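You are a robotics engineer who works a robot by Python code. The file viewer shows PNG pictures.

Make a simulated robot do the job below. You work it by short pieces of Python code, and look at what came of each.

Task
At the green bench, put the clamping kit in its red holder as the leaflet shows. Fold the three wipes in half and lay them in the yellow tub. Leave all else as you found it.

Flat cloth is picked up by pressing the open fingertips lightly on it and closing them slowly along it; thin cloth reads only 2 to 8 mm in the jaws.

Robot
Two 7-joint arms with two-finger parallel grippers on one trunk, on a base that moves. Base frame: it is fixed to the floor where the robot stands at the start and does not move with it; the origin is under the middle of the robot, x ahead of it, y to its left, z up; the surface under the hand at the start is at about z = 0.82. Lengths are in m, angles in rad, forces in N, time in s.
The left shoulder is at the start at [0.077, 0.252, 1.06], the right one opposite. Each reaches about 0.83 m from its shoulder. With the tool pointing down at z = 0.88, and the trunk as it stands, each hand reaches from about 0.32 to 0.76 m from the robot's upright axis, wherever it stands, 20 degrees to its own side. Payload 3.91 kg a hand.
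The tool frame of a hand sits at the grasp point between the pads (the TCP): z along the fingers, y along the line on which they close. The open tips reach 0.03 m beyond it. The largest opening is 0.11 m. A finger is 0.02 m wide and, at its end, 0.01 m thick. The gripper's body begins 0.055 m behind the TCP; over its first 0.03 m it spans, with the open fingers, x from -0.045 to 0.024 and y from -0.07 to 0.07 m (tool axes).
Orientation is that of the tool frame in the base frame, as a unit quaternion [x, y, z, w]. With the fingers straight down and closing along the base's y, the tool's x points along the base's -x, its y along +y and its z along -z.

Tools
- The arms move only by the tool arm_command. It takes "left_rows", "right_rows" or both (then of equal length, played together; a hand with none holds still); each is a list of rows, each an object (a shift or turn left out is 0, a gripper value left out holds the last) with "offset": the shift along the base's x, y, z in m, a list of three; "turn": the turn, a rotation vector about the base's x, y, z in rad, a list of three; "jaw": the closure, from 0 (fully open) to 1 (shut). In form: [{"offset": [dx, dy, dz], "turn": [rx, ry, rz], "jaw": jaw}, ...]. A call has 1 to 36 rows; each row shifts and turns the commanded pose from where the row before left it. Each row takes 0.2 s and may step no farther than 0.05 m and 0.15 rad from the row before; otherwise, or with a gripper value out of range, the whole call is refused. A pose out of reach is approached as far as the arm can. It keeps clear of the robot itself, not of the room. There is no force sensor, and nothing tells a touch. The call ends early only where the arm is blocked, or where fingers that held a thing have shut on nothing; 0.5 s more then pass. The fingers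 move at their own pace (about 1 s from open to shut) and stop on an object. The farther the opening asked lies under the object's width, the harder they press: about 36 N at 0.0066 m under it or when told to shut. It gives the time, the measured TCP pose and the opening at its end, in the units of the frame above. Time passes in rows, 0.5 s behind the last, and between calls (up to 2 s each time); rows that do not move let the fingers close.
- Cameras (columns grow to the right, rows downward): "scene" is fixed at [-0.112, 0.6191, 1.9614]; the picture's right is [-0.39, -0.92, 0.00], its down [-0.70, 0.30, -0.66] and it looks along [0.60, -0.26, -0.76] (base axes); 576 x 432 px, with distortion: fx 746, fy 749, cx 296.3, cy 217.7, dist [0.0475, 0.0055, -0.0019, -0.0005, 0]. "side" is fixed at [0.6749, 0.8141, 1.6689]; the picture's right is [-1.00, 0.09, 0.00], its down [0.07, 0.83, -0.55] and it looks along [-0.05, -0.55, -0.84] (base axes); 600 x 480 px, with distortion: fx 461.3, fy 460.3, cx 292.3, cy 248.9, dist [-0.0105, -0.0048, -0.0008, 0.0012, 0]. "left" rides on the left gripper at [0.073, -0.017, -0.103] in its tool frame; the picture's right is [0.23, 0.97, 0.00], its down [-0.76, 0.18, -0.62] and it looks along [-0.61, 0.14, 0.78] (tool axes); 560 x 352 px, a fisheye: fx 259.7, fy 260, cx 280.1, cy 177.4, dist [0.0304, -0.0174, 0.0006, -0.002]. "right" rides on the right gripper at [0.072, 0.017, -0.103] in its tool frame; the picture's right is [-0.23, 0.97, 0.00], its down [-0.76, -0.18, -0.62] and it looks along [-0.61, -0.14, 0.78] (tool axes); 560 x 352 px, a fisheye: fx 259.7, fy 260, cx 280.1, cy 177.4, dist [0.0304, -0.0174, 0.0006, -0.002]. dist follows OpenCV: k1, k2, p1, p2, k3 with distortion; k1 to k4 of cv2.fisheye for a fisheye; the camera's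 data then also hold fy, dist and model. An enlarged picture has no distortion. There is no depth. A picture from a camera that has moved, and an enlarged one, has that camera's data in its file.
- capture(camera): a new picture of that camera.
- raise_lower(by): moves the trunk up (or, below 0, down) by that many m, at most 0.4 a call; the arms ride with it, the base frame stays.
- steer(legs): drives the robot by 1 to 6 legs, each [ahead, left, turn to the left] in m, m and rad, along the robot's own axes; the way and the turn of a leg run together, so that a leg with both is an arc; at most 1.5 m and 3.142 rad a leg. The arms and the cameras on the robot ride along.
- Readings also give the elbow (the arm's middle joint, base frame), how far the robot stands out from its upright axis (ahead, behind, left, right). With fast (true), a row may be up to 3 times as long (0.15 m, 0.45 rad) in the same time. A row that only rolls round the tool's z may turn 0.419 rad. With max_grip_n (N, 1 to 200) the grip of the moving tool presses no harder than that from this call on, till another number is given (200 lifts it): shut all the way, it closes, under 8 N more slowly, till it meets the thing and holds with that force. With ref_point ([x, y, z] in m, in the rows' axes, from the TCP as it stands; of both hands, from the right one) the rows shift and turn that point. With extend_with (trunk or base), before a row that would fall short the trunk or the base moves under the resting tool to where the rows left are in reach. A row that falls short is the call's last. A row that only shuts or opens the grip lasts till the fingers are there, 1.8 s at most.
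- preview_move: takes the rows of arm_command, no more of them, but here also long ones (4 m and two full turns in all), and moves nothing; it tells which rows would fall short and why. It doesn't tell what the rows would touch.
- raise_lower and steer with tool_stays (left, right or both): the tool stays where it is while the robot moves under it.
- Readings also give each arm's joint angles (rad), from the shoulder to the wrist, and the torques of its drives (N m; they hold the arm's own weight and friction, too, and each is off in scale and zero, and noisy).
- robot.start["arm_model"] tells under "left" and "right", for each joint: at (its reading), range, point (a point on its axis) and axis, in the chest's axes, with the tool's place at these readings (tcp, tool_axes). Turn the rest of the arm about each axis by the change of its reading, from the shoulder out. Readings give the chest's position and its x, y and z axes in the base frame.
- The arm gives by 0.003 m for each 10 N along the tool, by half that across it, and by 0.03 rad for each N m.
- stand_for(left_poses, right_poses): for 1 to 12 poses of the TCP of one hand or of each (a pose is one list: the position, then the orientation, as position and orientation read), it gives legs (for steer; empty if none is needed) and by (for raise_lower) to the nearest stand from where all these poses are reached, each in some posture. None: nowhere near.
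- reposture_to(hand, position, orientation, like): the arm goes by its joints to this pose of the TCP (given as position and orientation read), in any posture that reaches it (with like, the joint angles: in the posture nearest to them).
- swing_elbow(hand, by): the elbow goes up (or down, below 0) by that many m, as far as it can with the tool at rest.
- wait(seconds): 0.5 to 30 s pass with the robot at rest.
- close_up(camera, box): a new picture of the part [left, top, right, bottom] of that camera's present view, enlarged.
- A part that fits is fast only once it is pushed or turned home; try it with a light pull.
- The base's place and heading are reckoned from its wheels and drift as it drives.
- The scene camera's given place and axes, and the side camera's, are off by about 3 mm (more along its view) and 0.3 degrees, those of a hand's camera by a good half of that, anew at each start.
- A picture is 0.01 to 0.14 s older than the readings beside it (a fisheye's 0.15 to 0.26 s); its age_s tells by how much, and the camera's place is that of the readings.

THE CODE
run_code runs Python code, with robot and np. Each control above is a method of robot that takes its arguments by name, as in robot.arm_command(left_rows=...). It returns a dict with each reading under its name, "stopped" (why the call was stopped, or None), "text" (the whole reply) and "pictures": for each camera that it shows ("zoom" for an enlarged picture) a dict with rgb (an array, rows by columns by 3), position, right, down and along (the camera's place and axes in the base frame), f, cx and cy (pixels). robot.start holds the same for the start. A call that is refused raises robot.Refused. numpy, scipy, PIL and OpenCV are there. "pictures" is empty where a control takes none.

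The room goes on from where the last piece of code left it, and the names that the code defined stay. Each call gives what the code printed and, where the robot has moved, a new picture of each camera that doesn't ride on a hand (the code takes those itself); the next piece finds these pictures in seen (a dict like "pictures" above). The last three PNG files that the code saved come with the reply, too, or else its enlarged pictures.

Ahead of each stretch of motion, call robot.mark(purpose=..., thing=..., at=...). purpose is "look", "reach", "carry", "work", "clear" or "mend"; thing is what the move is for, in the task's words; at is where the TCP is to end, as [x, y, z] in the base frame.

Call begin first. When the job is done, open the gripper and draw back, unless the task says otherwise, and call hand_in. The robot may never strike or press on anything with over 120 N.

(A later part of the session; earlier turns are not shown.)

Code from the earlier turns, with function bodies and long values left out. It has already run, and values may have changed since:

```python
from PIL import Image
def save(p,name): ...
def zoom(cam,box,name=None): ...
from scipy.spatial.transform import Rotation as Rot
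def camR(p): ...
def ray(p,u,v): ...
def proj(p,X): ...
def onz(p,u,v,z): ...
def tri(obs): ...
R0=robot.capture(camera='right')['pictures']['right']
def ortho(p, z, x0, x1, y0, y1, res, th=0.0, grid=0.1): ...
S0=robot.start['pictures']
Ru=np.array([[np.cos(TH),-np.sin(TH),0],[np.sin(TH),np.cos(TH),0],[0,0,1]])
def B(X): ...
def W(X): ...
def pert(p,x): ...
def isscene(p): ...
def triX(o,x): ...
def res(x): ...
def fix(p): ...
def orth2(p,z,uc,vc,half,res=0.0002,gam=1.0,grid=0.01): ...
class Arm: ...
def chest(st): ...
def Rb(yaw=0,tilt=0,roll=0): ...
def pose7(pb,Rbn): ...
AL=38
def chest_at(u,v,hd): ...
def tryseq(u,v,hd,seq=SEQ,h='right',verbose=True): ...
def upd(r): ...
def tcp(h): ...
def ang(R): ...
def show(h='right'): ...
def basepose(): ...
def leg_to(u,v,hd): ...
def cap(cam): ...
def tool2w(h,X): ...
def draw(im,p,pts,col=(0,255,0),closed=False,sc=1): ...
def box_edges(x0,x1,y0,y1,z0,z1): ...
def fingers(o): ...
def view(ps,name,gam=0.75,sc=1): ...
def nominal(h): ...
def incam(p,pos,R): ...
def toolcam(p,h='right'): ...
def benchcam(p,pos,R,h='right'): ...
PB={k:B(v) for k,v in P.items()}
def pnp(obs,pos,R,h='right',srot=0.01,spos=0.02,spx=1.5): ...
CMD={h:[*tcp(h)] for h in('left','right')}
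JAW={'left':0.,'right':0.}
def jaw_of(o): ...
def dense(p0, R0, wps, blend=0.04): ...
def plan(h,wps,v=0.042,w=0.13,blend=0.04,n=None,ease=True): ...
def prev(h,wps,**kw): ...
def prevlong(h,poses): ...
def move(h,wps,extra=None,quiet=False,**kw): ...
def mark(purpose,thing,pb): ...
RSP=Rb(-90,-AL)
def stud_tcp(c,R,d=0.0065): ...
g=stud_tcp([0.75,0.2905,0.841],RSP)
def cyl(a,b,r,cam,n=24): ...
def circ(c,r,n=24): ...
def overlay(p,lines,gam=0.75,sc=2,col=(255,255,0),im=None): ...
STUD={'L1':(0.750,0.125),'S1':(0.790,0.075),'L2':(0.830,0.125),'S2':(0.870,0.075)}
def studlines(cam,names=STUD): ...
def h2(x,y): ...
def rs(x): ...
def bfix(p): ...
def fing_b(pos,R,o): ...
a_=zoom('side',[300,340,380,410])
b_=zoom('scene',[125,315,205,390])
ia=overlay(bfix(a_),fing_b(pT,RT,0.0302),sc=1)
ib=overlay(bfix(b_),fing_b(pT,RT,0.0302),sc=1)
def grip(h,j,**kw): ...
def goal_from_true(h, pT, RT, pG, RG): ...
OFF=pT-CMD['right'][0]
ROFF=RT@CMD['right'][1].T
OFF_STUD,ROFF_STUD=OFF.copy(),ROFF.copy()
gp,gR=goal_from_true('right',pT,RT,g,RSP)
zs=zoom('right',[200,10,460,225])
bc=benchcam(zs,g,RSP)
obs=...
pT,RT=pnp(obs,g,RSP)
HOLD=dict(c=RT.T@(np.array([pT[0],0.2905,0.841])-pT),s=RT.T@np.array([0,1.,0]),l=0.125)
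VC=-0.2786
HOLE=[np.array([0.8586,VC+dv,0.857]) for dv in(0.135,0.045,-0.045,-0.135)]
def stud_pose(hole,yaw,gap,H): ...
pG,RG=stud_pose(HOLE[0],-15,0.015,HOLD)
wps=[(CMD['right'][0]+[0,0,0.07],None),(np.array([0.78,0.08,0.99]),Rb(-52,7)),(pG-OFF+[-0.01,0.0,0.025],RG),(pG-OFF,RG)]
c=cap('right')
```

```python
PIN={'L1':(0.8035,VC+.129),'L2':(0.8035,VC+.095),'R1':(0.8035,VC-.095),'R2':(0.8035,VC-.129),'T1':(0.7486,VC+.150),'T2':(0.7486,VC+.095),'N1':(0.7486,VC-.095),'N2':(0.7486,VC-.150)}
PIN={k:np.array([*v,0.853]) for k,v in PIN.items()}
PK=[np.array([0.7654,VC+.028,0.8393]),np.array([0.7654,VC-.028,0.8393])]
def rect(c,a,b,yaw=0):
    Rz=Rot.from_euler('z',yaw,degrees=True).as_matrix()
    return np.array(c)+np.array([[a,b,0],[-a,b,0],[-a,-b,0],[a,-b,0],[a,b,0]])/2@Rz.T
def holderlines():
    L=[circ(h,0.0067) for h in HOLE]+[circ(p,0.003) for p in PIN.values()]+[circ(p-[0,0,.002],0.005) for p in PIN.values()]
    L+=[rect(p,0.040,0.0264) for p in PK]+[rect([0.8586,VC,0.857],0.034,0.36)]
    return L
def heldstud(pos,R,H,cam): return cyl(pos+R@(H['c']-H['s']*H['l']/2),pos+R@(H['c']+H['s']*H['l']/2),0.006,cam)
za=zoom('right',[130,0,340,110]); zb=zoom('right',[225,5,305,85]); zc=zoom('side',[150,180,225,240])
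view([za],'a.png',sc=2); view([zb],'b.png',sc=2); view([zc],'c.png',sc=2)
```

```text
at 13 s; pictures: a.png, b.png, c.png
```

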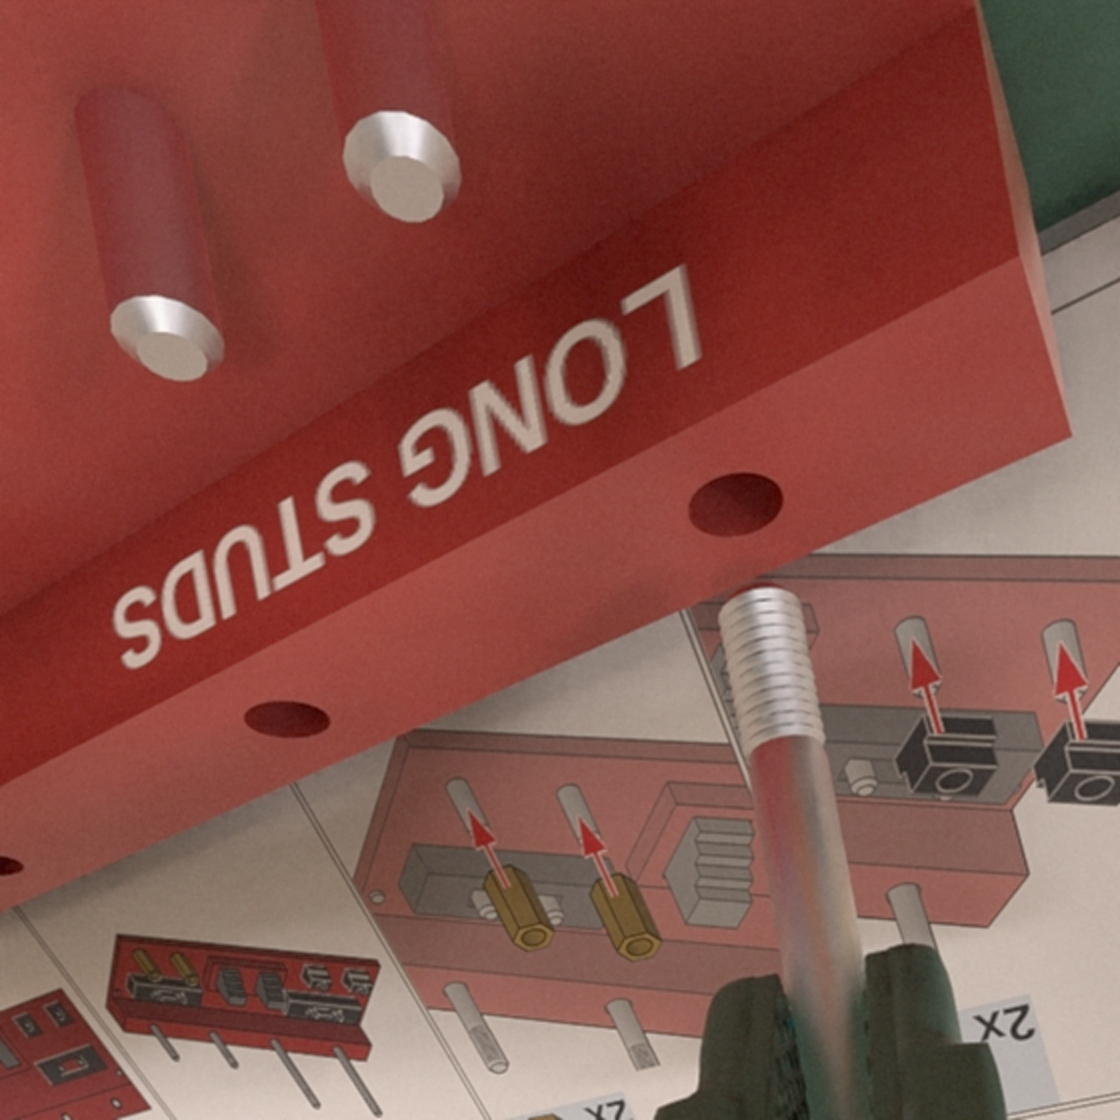

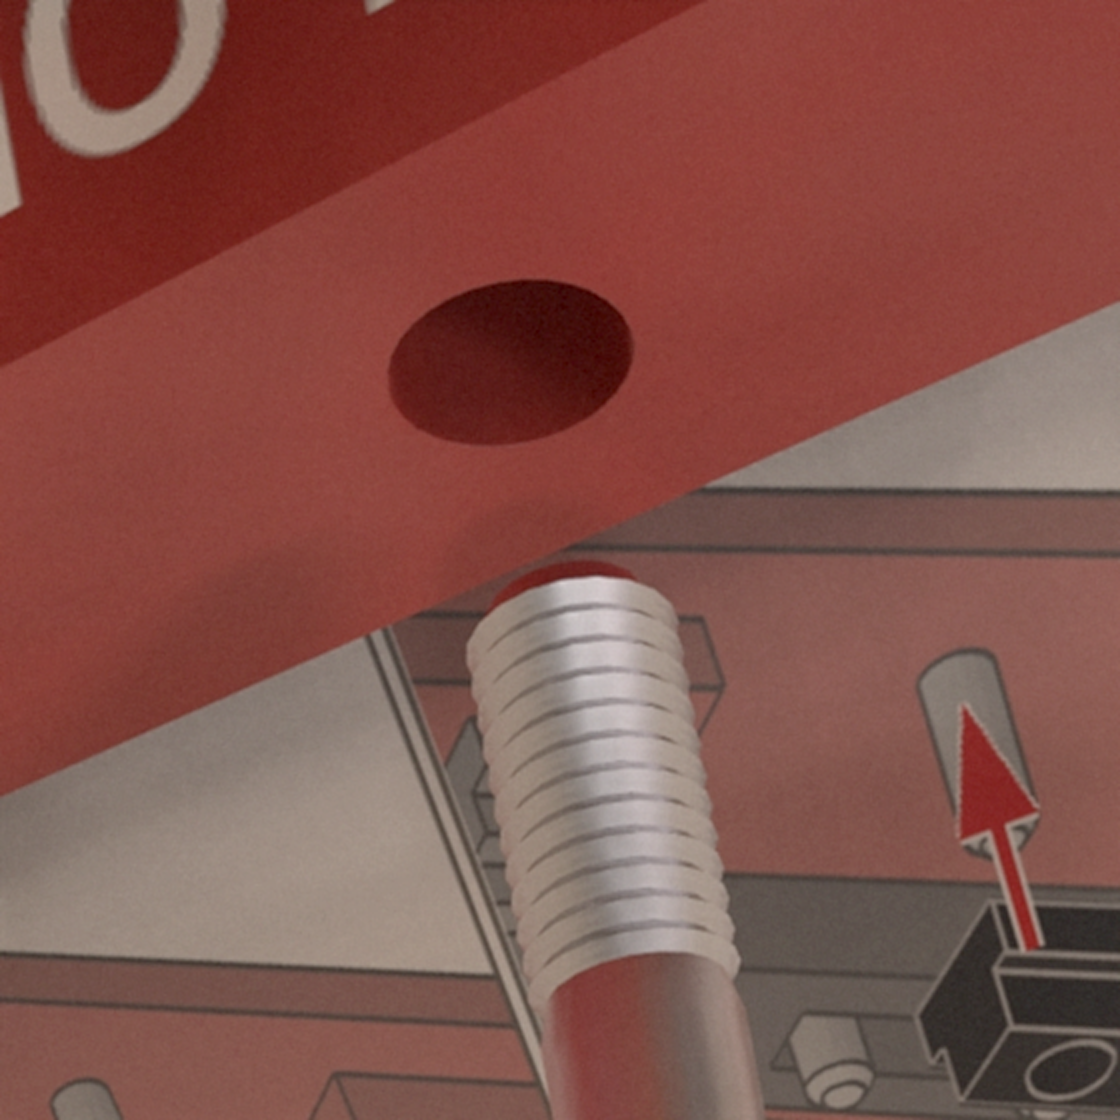

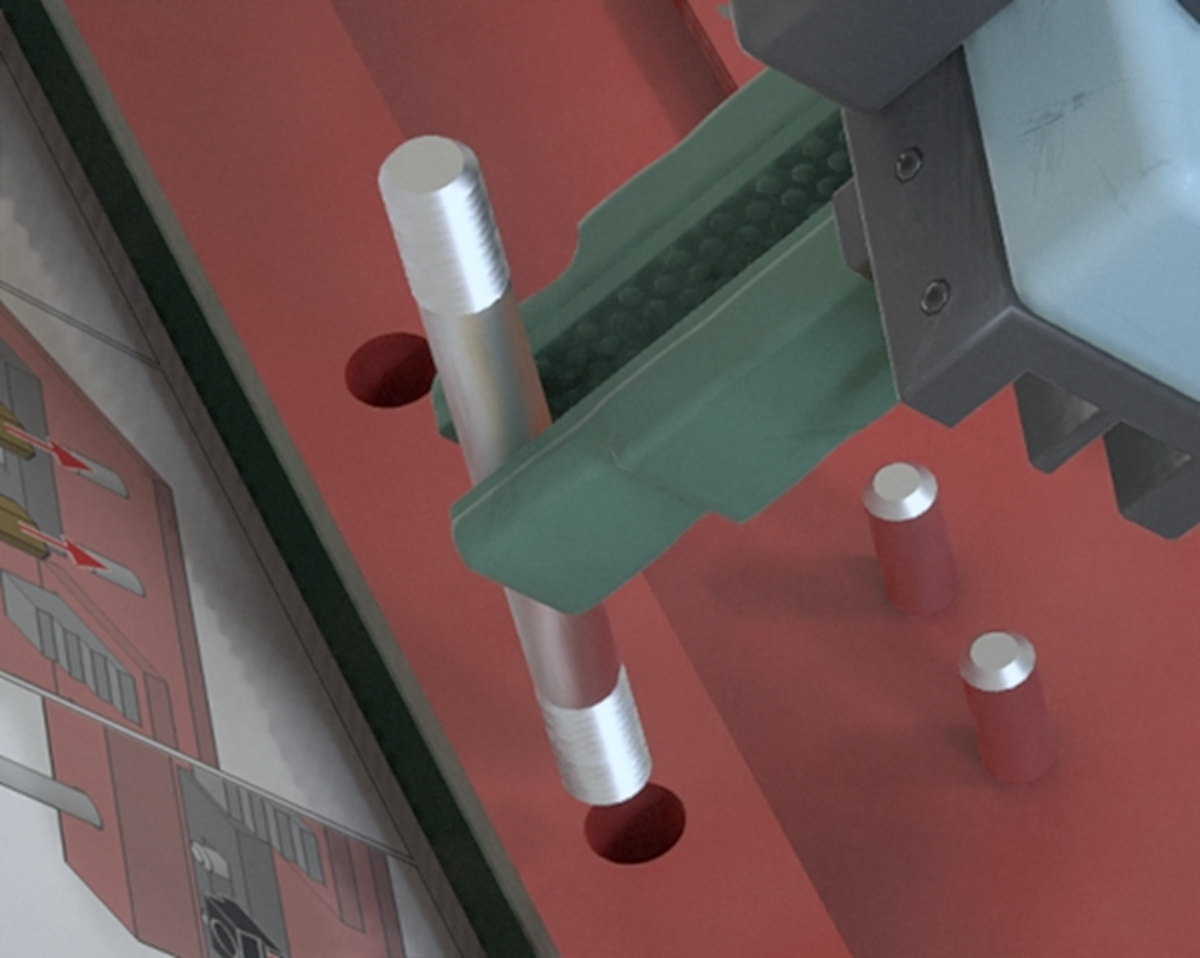

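```python
RFL=np.array([0.8416,VC+.18,0.857]); RBL=np.array([0.8756,VC+.18,0.857]); RFR=np.array([0.8416,VC-.18,0.857]); RBR=np.array([0.8756,VC-.18,0.857])
obs=[(za,h2(407,188),PIN['L1']),(za,h2(171,356),PIN['L2']),(za,h2(736,505),HOLE[0]),(za,h2(287,719),HOLE[1]),(za,h2(1020,256),RFL),(za,h2(1073,435),RBL),(zb,h2(511,362),HOLE[0])]
pT,RT=pnp(obs,*tcp('right')); print(pT,ang(RT),'OFF',pT-CMD['right'][0])
def plane(p,a,b):
    o,d1=ray(p,*a); _,d2=ray(p,*b); n=np.cross(d1,d2); return o,n/np.linalg.norm(n)
def anchor(p,X,uv):
    q=dict(p); d=np.array(uv)-proj(p,X)[0]; q['cx']=p['cx']+d[0]; q['cy']=p['cy']+d[1]; print('anchor shift px',d); return q
def axis2(pl1,pl2,z):
    d=np.cross(pl1[1],pl2[1]); d/=d[2]
    X=np.linalg.solve(np.array([pl1[1],pl2[1],[0,0,1.]]),[pl1[1]@pl1[0],pl2[1]@pl2[0],z]); return X,d
bz=benchcam(zb,pT,RT); ba=benchcam(za,pT,RT)
o,d1=ray(bz,*h2(575,636)); _,d2=ray(ba,*h2(823,965)); n=np.cross(d1,d2); pl1=(o,n/np.linalg.norm(n))
sc_=anchor(bfix(zc),HOLE[0],h2(635,823))
pl2=plane(sc_,h2(428,165),h2(604.5,768.5))
X,d=axis2(pl1,pl2,0.872); print('tip-hole mm',(X-HOLE[0])*1000,'lean deg',np.degrees(d[:2]))
tipm=pT+RT@(HOLD['c']+HOLD['s']*HOLD['l']/2); print('model tip',(tipm-HOLE[0])*1000,'lean',np.degrees(-(RT@HOLD['s'])[:2]))
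Image.fromarray(np.hstack([overlay(bz,holderlines()+heldstud(pT,RT,HOLD,bz['position']),sc=1)[:479],overlay(sc_,holderlines()+heldstud(pT,RT,HOLD,sc_['position']),sc=1)[:479]])).save('a.png')
```

```text
pnp d [-3.7679  7.8727  4.0193] rot deg [-0.1071 -0.2973  0.4272] res [-0.3  0.1  0.2 -0.3 -0.   0.   0.5 -0.3  0.1 -0.8 -0.   0.1 -0.1  0.5]
[ 0.8384 -0.1373  0.9496] [-14.5  52.4  -0.5] OFF [-0.0039  0.0081  0.0037]
anchor shift px [-1.2159 -0.3083]
tip-hole mm [ 1.6939  0.2281 15.    ] lean deg [-0.7555  0.0509]
model tip [ 0.0178  0.5503 14.197 ] lean [-0.1853  0.3635]
at 13 s; pictures: a.png
```

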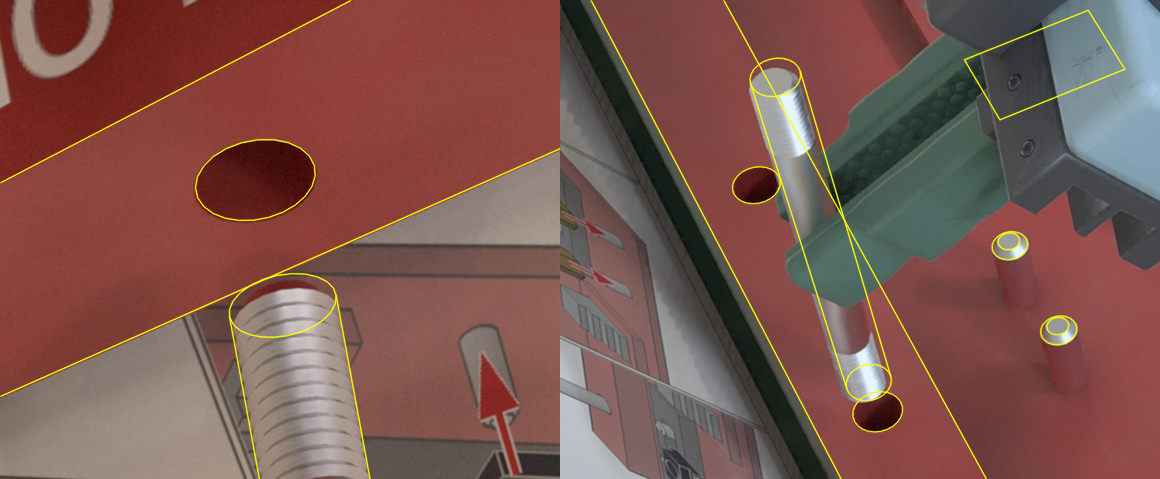

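```python
def stud_fix(X,d,pT,hole,dz,h='right'):
    # X: axis point at tip height, d: axis direction; returns command pose that stands the stud on the hole's axis, dz lower
    Rc=Rot.from_rotvec(np.cross(d/np.linalg.norm(d),[0,0,1.])).as_matrix()
    newp=np.array([hole[0],hole[1],X[2]+dz])+Rc@(pT-X)
    return CMD[h][0]+newp-pT,Rc@CMD[h][1]
gp,gR=stud_fix(X,d,pT,HOLE[0],-0.012)
mark('carry','long stud',gp+[0,0,-0.026])
move('right',[(gp,gR)],v=0.012)
za=zoom('right',[130,0,340,110]); zb=zoom('right',[225,5,305,85]); zc=zoom('side',[150,180,225,240])
view([za],'a.png',sc=2); view([zb],'b.png',sc=2); view([zc],'c.png',sc=2)
```

```text
right t=14.2 tcp [ 0.8422 -0.1461  0.9337] yaw/tilt/roll [-14.7  51.5  -0.5] open 0.0107 elbow [ 0.51 -0.35  1.07] q [ 2.5   1.48 -1.98  2.17 -2.46  1.31 -1.71]
   vs cmd mm [ 0.5 -0.5 -0.5] deg [-0.2  -0.03 -0.08]
at 14 s; pictures: scene, side, a.png, b.png, c.png
```

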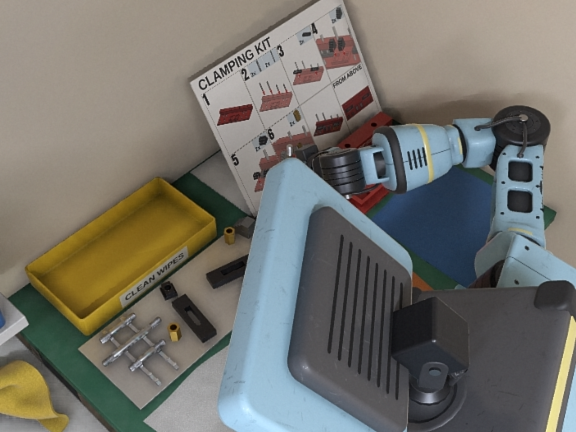

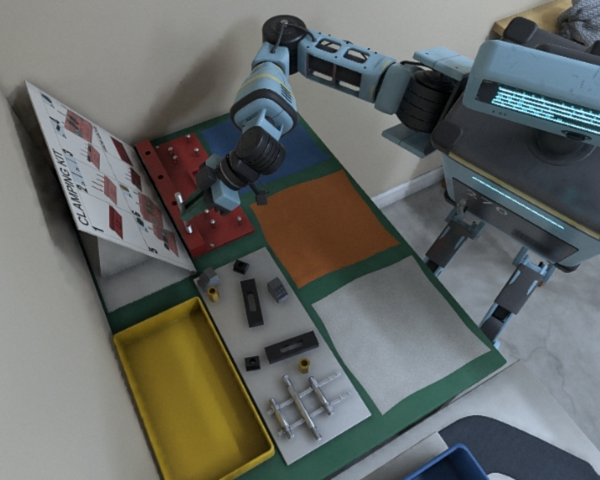

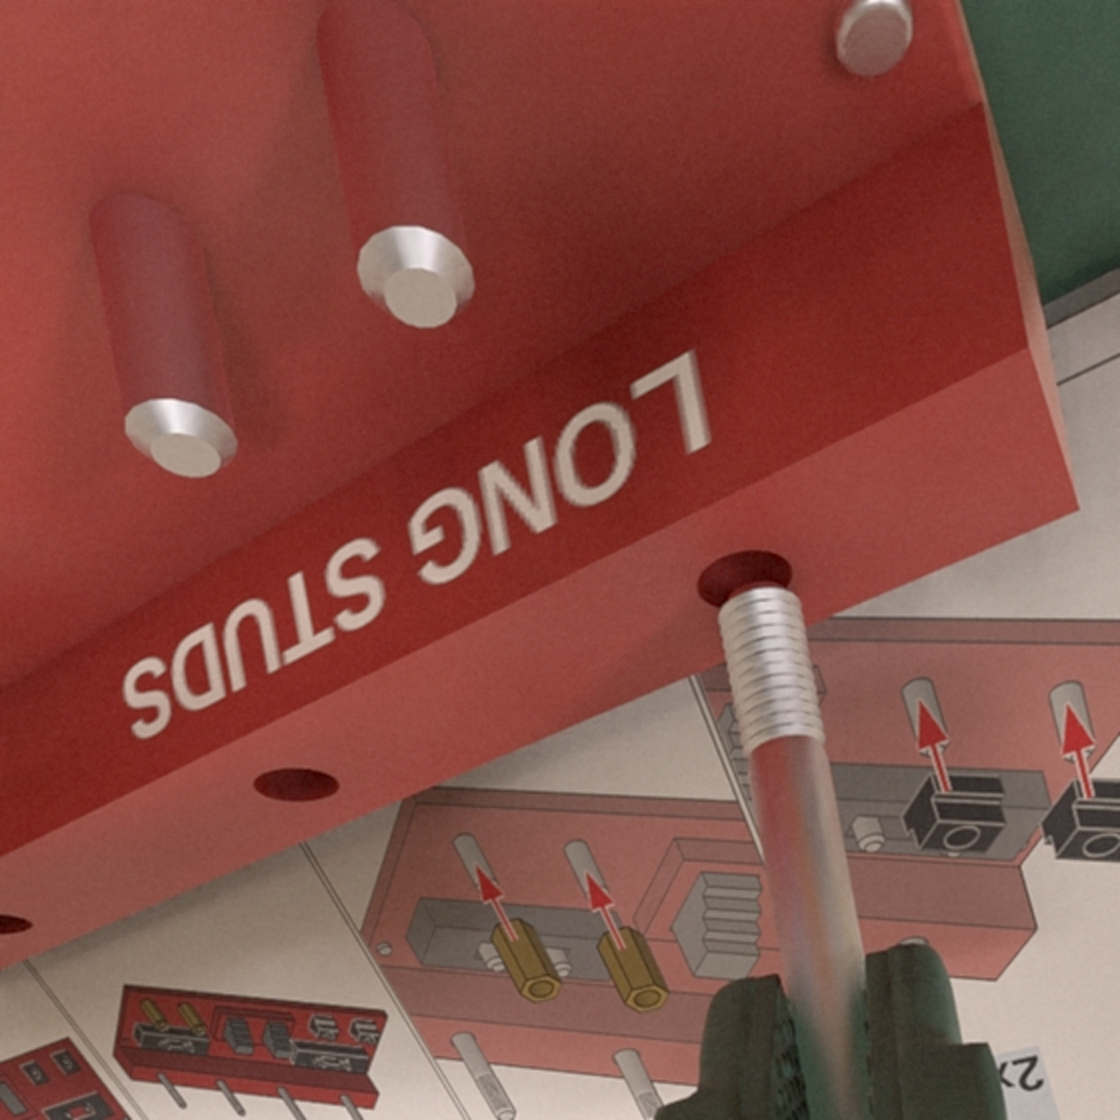

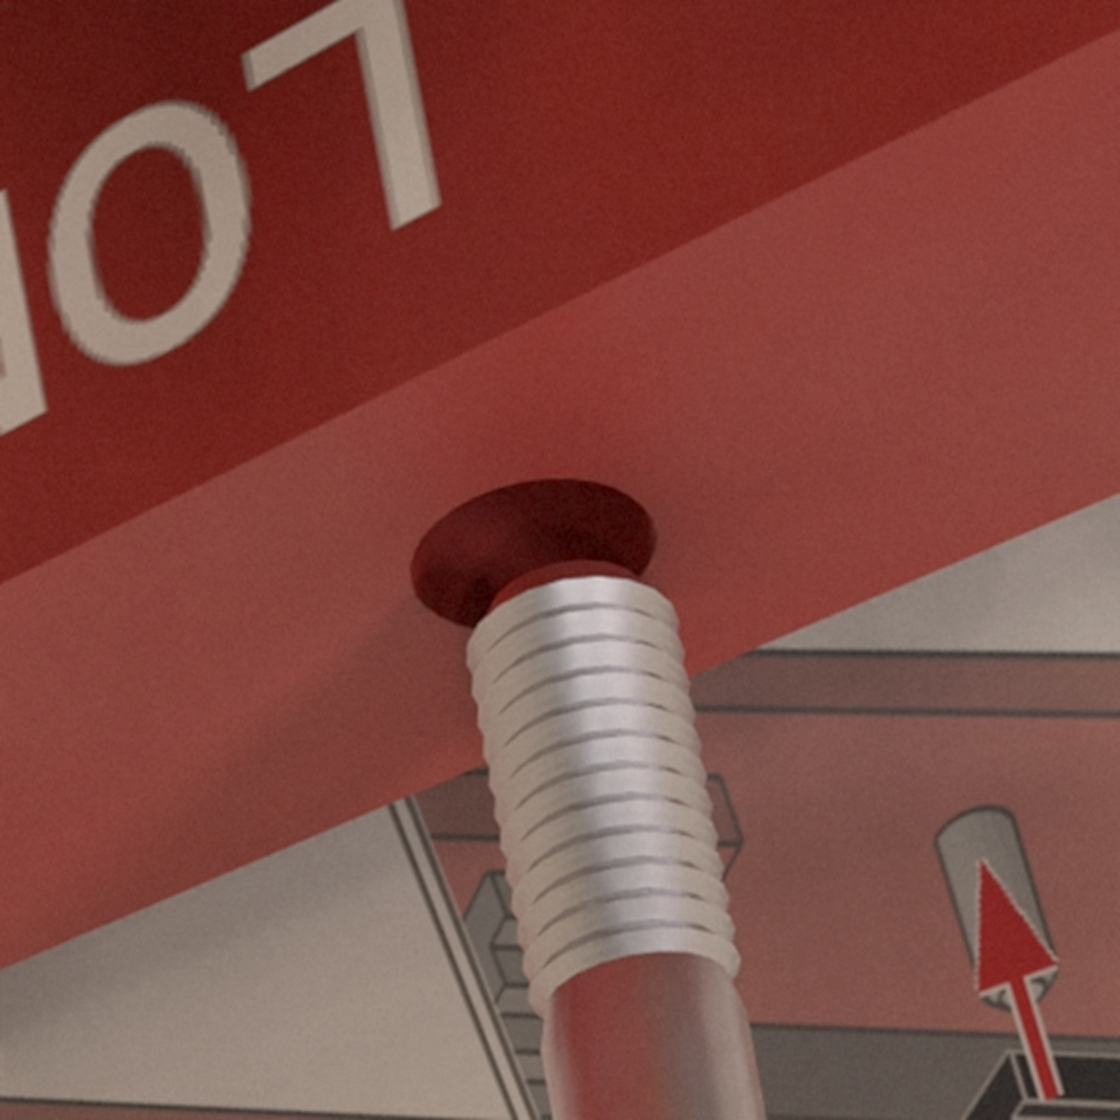

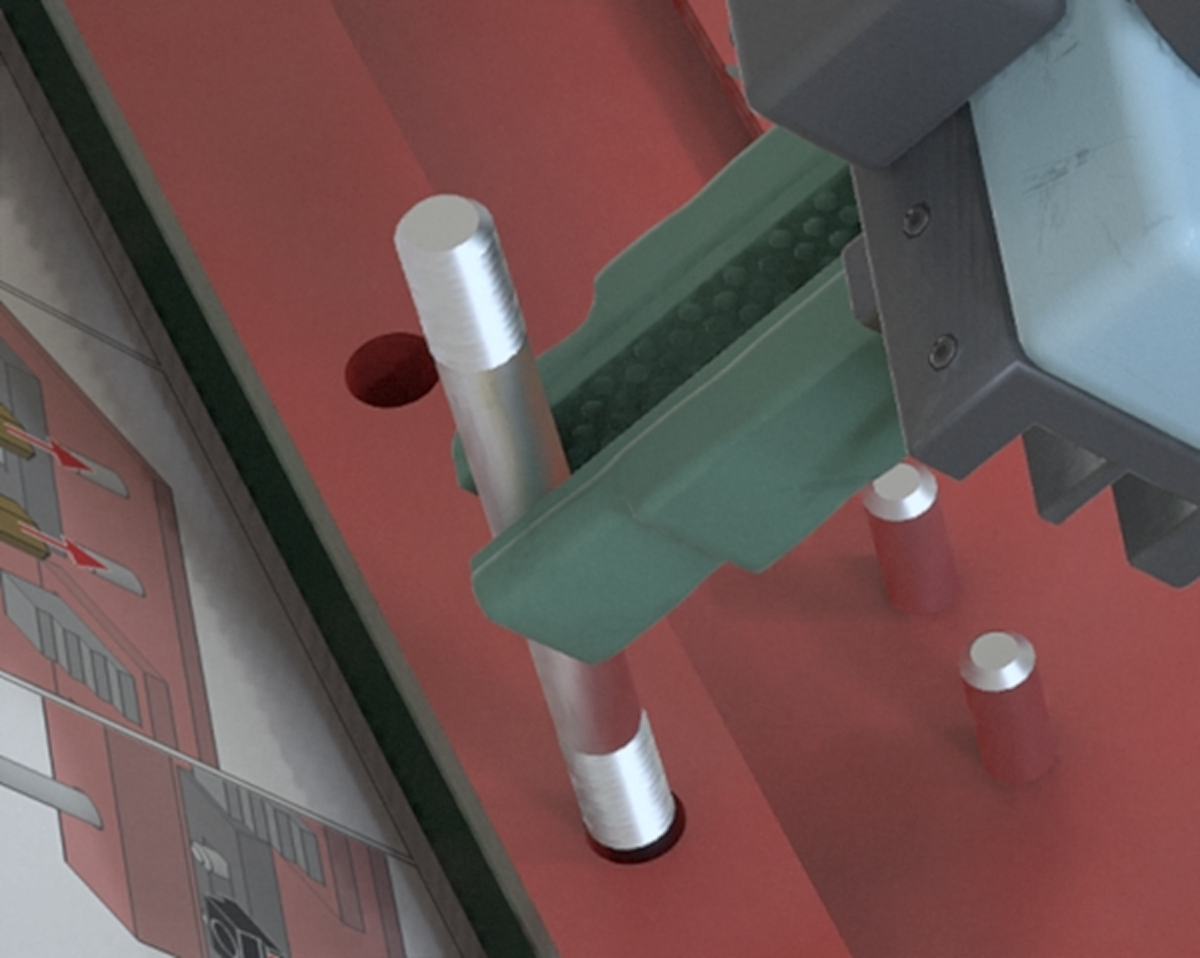

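```python
obs=[(za,h2(420,298),PIN['L1']),(za,h2(185,454),PIN['L2']),(za,h2(296,784),HOLE[1]),(za,h2(1029,347),RFL),(za,h2(1080,510),RBL),(zb,h2(533,554),HOLE[0])]
pT,RT=pnp(obs,*tcp('right')); print(pT,ang(RT),'OFF',pT-CMD['right'][0])
bz=benchcam(zb,pT,RT); ba=benchcam(za,pT,RT)
o,d1=ray(bz,*h2(575,636)); _,d2=ray(ba,*h2(823,965)); n=np.cross(d1,d2); pl1=(o,n/np.linalg.norm(n))
sc_=anchor(bfix(zc),HOLE[0],h2(635,823))
pl2=plane(sc_,h2(444,224),h2(629,814))
X,d=axis2(pl1,pl2,0.859); print('tip-hole mm',(X-HOLE[0])*1000,'lean deg',np.degrees(d[:2]))
# top of the stud along its axis from the side view
o,dd=ray(sc_,*h2(444,224)); tt=np.linalg.lstsq(np.c_[d,-dd],o-X,rcond=None)[0]; top=X+d*tt[0]; print('top z',top[2],'tip z',top[2]-0.125)
tipm=pT+RT@(HOLD['c']+HOLD['s']*HOLD['l']/2); print('model tip',(tipm-HOLE[0])*1000,'lean',np.degrees(-(RT@HOLD['s'])[:2]))
print('in tool: centre',RT.T@(top-d/np.linalg.norm(d)*0.0625-pT),'dir',RT.T@(-d/np.linalg.norm(d)))
```

```text
pnp d [-3.2332  8.9553  5.765 ] rot deg [ 0.2804 -0.4377  0.1726] res [-0.2 -0.5  0.  -0.2  0.7 -0.5 -0.1  0.   0.1 -0.3 -0.1  0.6]
[ 0.8389 -0.1372  0.9395] [-15.   51.8   0.1] OFF [-0.0027  0.0085  0.0053]
anchor shift px [-1.2159 -0.3083]
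tip-hole mm [0.59   1.3931 2.    ] lean deg [-0.1008 -0.5163]
top z 0.9826139083908398 tip z 0.8576139083908398
model tip [-0.1067  1.3143  3.8307] lean [ 0.2895 -0.134 ]
in tool: centre [ 0.0023 -0.0002  0.0284] dir [0.7863 0.0082 0.6178]
at 14 s; pictures: none, as the robot has not moved
```

```python
p0=CMD['right'][0]+[-0.0005,-0.0013,0]
move('right',[(p0+[0,0,-0.001],None),(p0+[0,0,-0.0265],None)],v=0.006,blend=0.0005)
za=zoom('right',[130,0,340,130]); zc=zoom('side',[150,180,225,240])
view([za],'a.png',sc=2); view([zc],'c.png',sc=1)
```

```text
right t=15.8 tcp [ 0.8421 -0.147   0.9079] yaw/tilt/roll [-14.8  51.4  -0.6] open 0.0107 elbow [ 0.51 -0.35  1.07] q [ 2.44  1.47 -2.    2.16 -2.52  1.27 -1.66]
   vs cmd mm [ 1.  -0.   0.2] deg [-0.21  0.09 -0.23]
at 16 s; pictures: scene, side, a.png, c.png
```

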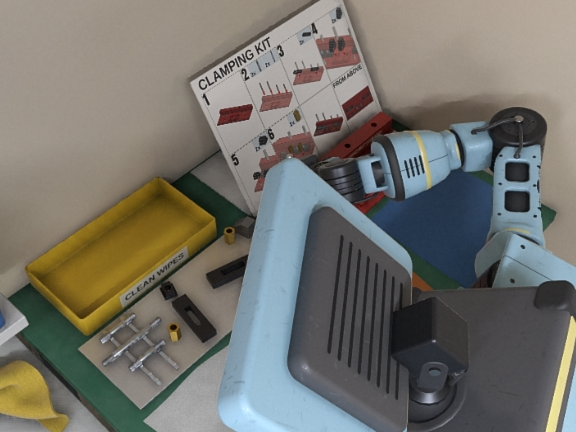

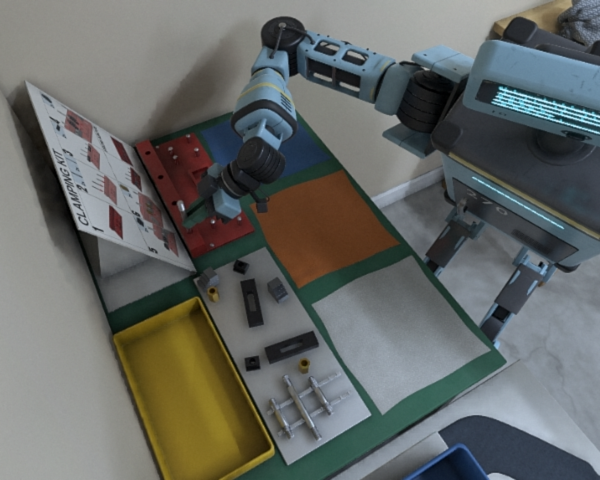

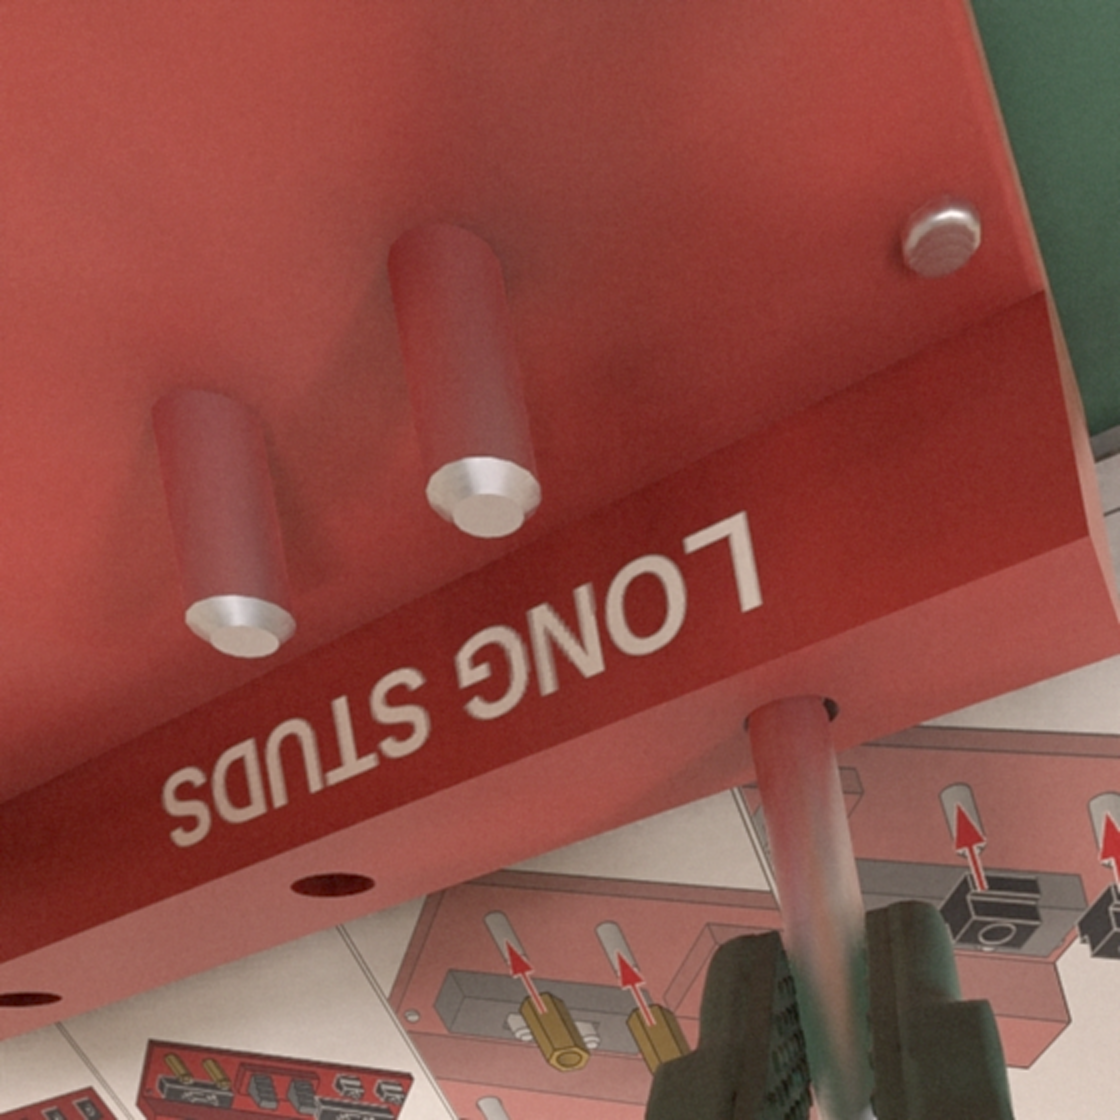

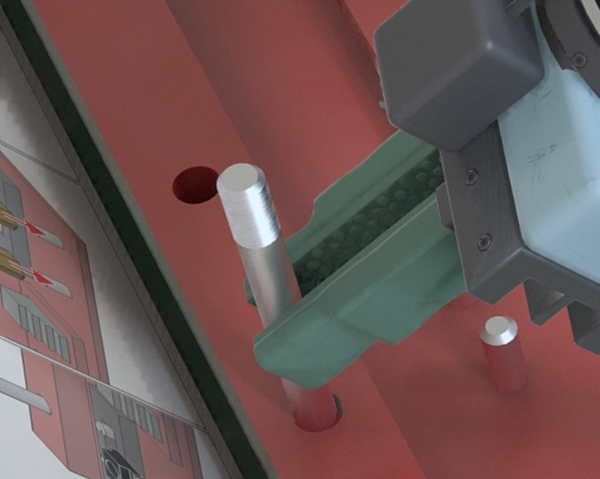

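```python
move('right',[(CMD['right'][0]+[0,0,-0.004],None)],v=0.006)
zc1=zoom('side',[150,180,225,240])
mark('clear','long stud',CMD['right'][0])
grip('right',jaw_of(0.030))
zc2=zoom('side',[150,180,225,240]); view([zc1,zc2],'c.png')
```

```text
right t=16.4 tcp [ 0.8418 -0.1468  0.905 ] yaw/tilt/roll [-14.7  51.5  -0.5] open 0.0107 elbow [ 0.51 -0.35  1.07] q [ 2.43  1.47 -2.    2.16 -2.53  1.27 -1.65]
   vs cmd mm [0.7 0.1 1.3] deg [-0.2  -0.03 -0.08]
right t=17.0 tcp [ 0.8417 -0.1467  0.9038] yaw/tilt/roll [-14.9  51.2  -0.2] open 0.0296 elbow [ 0.51 -0.35  1.07] q [ 2.43  1.47 -2.    2.16 -2.53  1.26 -1.65]
at 17 s; pictures: scene, side, c.png
```

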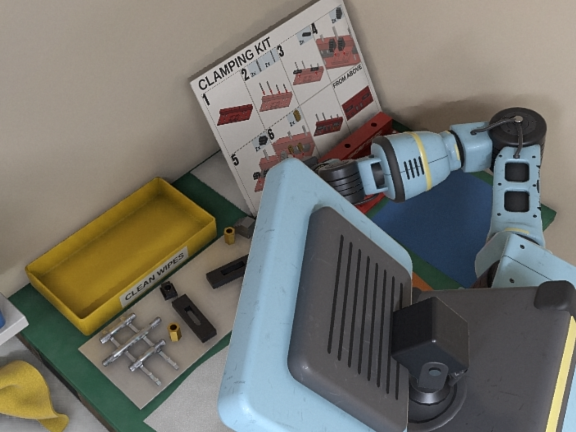

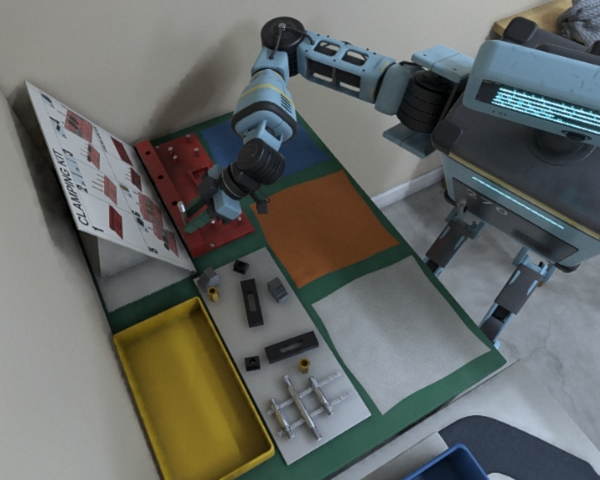

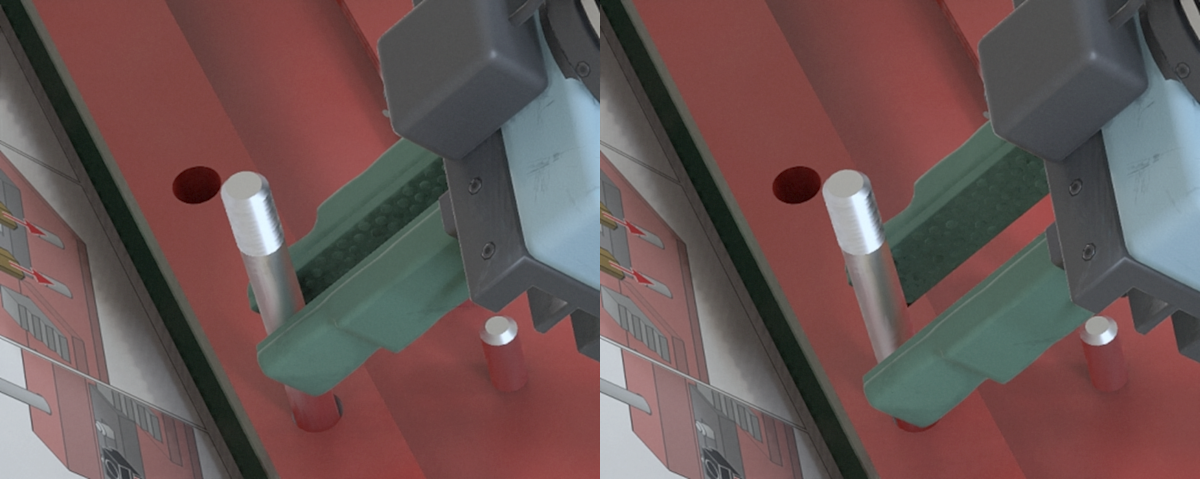

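```python
OFF_STUD=np.array([-0.0038,0.0062,0.0060]); RSPc=ROFF_STUD.T@RSP
def go_stud(name,dv=0.0,back=0.045):
    u,l=STUD[name]; g=stud_tcp([u,0.2905+dv,0.841],RSP); gp=g-OFF_STUD
    p,R=CMD['right']
    wps=[(p-R[:,2]*back,None,jaw_of(0.030)),(np.array([0.77,max(p[1]+0.1,0.0),0.975]),Rb(-45,18)),(gp+[0,0,0.06],RSPc),(gp+[0,0,0.012],RSPc)]
    mark('reach','long stud' if l>0.1 else 'short stud',gp)
    rows,_=plan('right',wps+[(gp,RSPc)],blend=[0.025,0.08,0.03,0.0]); print(robot.preview_move(right_rows=rows)['text'])
    move('right',wps[:-1]+[(gp,RSPc)],blend=[0.025,0.08,0.03])
    return g
g=go_stud('L2')
zs=zoom('right',[170,10,430,225]); bc=benchcam(zs,g,RSP)
Image.fromarray(overlay(bc,studlines(bc['position'],['S1','L2','S2']))).save('a.png')
```

```text
every row is in reach
right t=21.7 tcp [0.8335 0.2703 0.853 ] yaw/tilt/roll [-90.2 -38.3   0.5] open 0.0296 elbow [ 0.68 -0.11  1.03] q [ 2.05  0.58 -1.62  1.39 -1.3   0.87 -0.55]
   vs cmd mm [-0.3  0.4 -0.5] deg [-0.3   0.05  0.15]
at 22 s; pictures: scene, side, a.png
```

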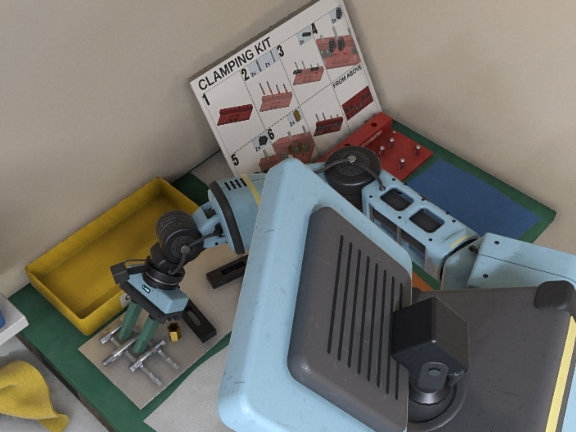

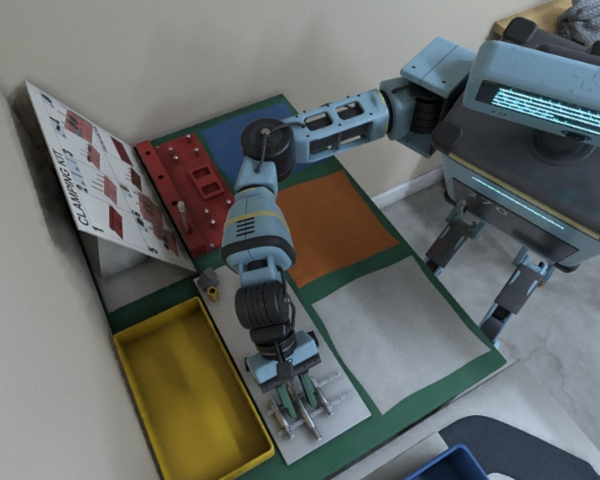

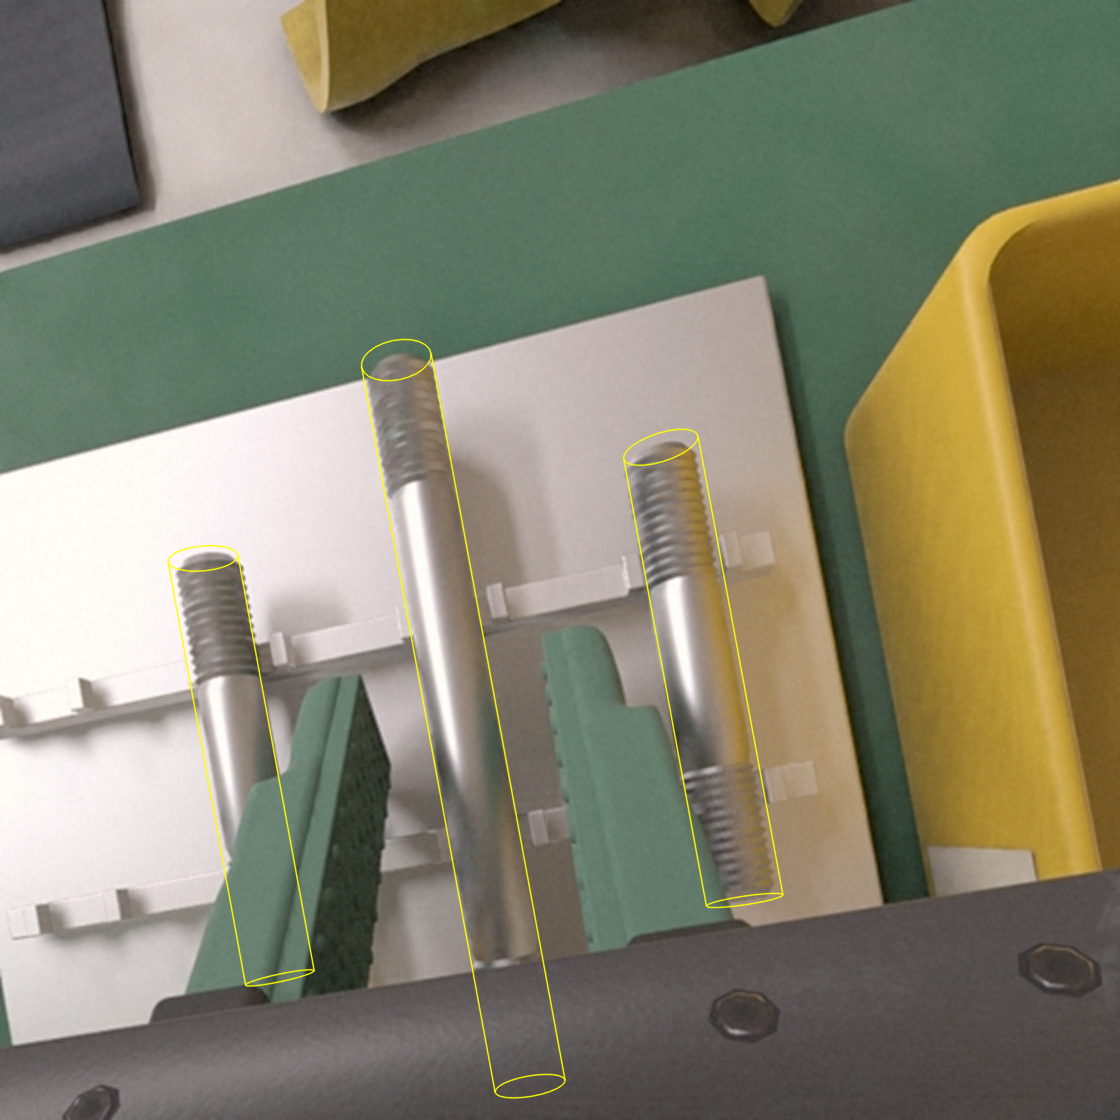

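```python
obs=[(zs,h2(764,276),PB['matFL']),(zs,h2(227,678),[.790,.3055,.841]),(zs,h2(418,487),[.830,.3305,.841]),(zs,h2(505,957),[.830,.2505,.841]),(zs,h2(684,582),[.870,.3055,.841]),(zs,h2(720,769),[.870,.2755,.841])]
pT,RT=pnp(obs,g,RSP,srot=0.004); print(pT,ang(RT))
def mkhold(pT,RT,l):
    H=dict(c=RT.T@(np.array([pT[0],0.2905,0.841])-pT),s=RT.T@np.array([0,1.,0]),l=l); H['c'][1]=0; H['s'][1]=0; print(H); return H
HOLD=mkhold(pT,RT,0.125)
grip('right',1.0)
OFF_H=np.array([-0.0027,0.0085,0.0053])
def carry_stud(i,H,yaw=-15,gap=0.006,name='long stud'):
    pG,RG=stud_pose(HOLE[i],yaw,gap,H); RG=Rot.from_rotvec(np.radians([0,0.3,0])).as_matrix()@RG
    gp=pG-OFF_H; p=CMD['right'][0]
    wps=[(p+[0,0,0.07],None),(np.array([0.775,0.06,0.985]),Rb(-52,7))]
    if i>0: wps.append((np.array([0.775,gp[1]+0.04,gp[2]+0.04]),Rb(yaw-4,90-AL-6)))
    wps+=[(gp+[0,0,0.028],RG),(gp,RG)]
    bl=[0.04,0.08]+[0.04]*(i>0)+[0.02]
    rows,_=plan('right',wps,blend=bl); print(robot.preview_move(right_rows=rows[:36])['text'])
    mark('carry',name,gp+[0,0,-0.03]); move('right',wps,blend=bl)
    return pG,RG
def zoom_at(cam,X,half,pos=None,R=None,h='right'):
    if cam in('side','scene'): uv=proj(bfix(S0[cam]),X)[0]; Wd,Hh=S0[cam]['rgb'].shape[1::-1]; hy=half*Hh/Wd
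    else: uv=proj(benchcam(R0,pos,R,cam),X)[0]; Wd,Hh=560,352; hy=half
    b=[max(0,uv[0]-half),max(0,uv[1]-hy),min(Wd,uv[0]+half),min(Hh,uv[1]+hy)]
    return zoom(cam,[int(round(x)) for x in b])
pG,RG=carry_stud(1,HOLD)
za=zoom('right',[130,0,400,130]); zb=zoom('right',[225,5,305,85]); zc=zoom_at('side',HOLE[1]+[0,0,0.06],37)
view([za],'a.png',sc=2); view([zb],'b.png',sc=2); view([zc],'c.png',sc=2)
```

```text
pnp d [ 0.0584 -0.0184 -0.4348] rot deg [ 0.0527 -0.0703  0.1521] res [ 0.6 -1.  -1.2  2.4  0.9  1.3 -0.4 -1.   0.7  0.6 -0.7 -2.2]
[0.8301 0.276  0.8591] [-89.8 -38.1   0.1]
{'c': array([0.0003, 0.    , 0.0232]), 's': array([0.7874, 0.    , 0.6164]), 'l': 0.125}
right t=22.2 tcp [0.8338 0.27   0.8529] yaw/tilt/roll [-90.5 -38.7   0.1] open 0.0107 elbow [ 0.68 -0.11  1.03] q [ 2.05  0.58 -1.61  1.39 -1.29  0.87 -0.56]
every row is in reach
right t=26.9 tcp [ 0.8444 -0.2379  0.9351] yaw/tilt/roll [-14.9  51.7  -0.3] open 0.0107 elbow [ 0.45 -0.38  1.05] q [ 2.44  1.69 -1.87  2.08 -2.41  1.14 -1.98]
   vs cmd mm [ 0.6 -0.5  0.4] deg [-0.13 -0.04 -0.13]
at 27 s; pictures: scene, side, a.png, b.png, c.png
```

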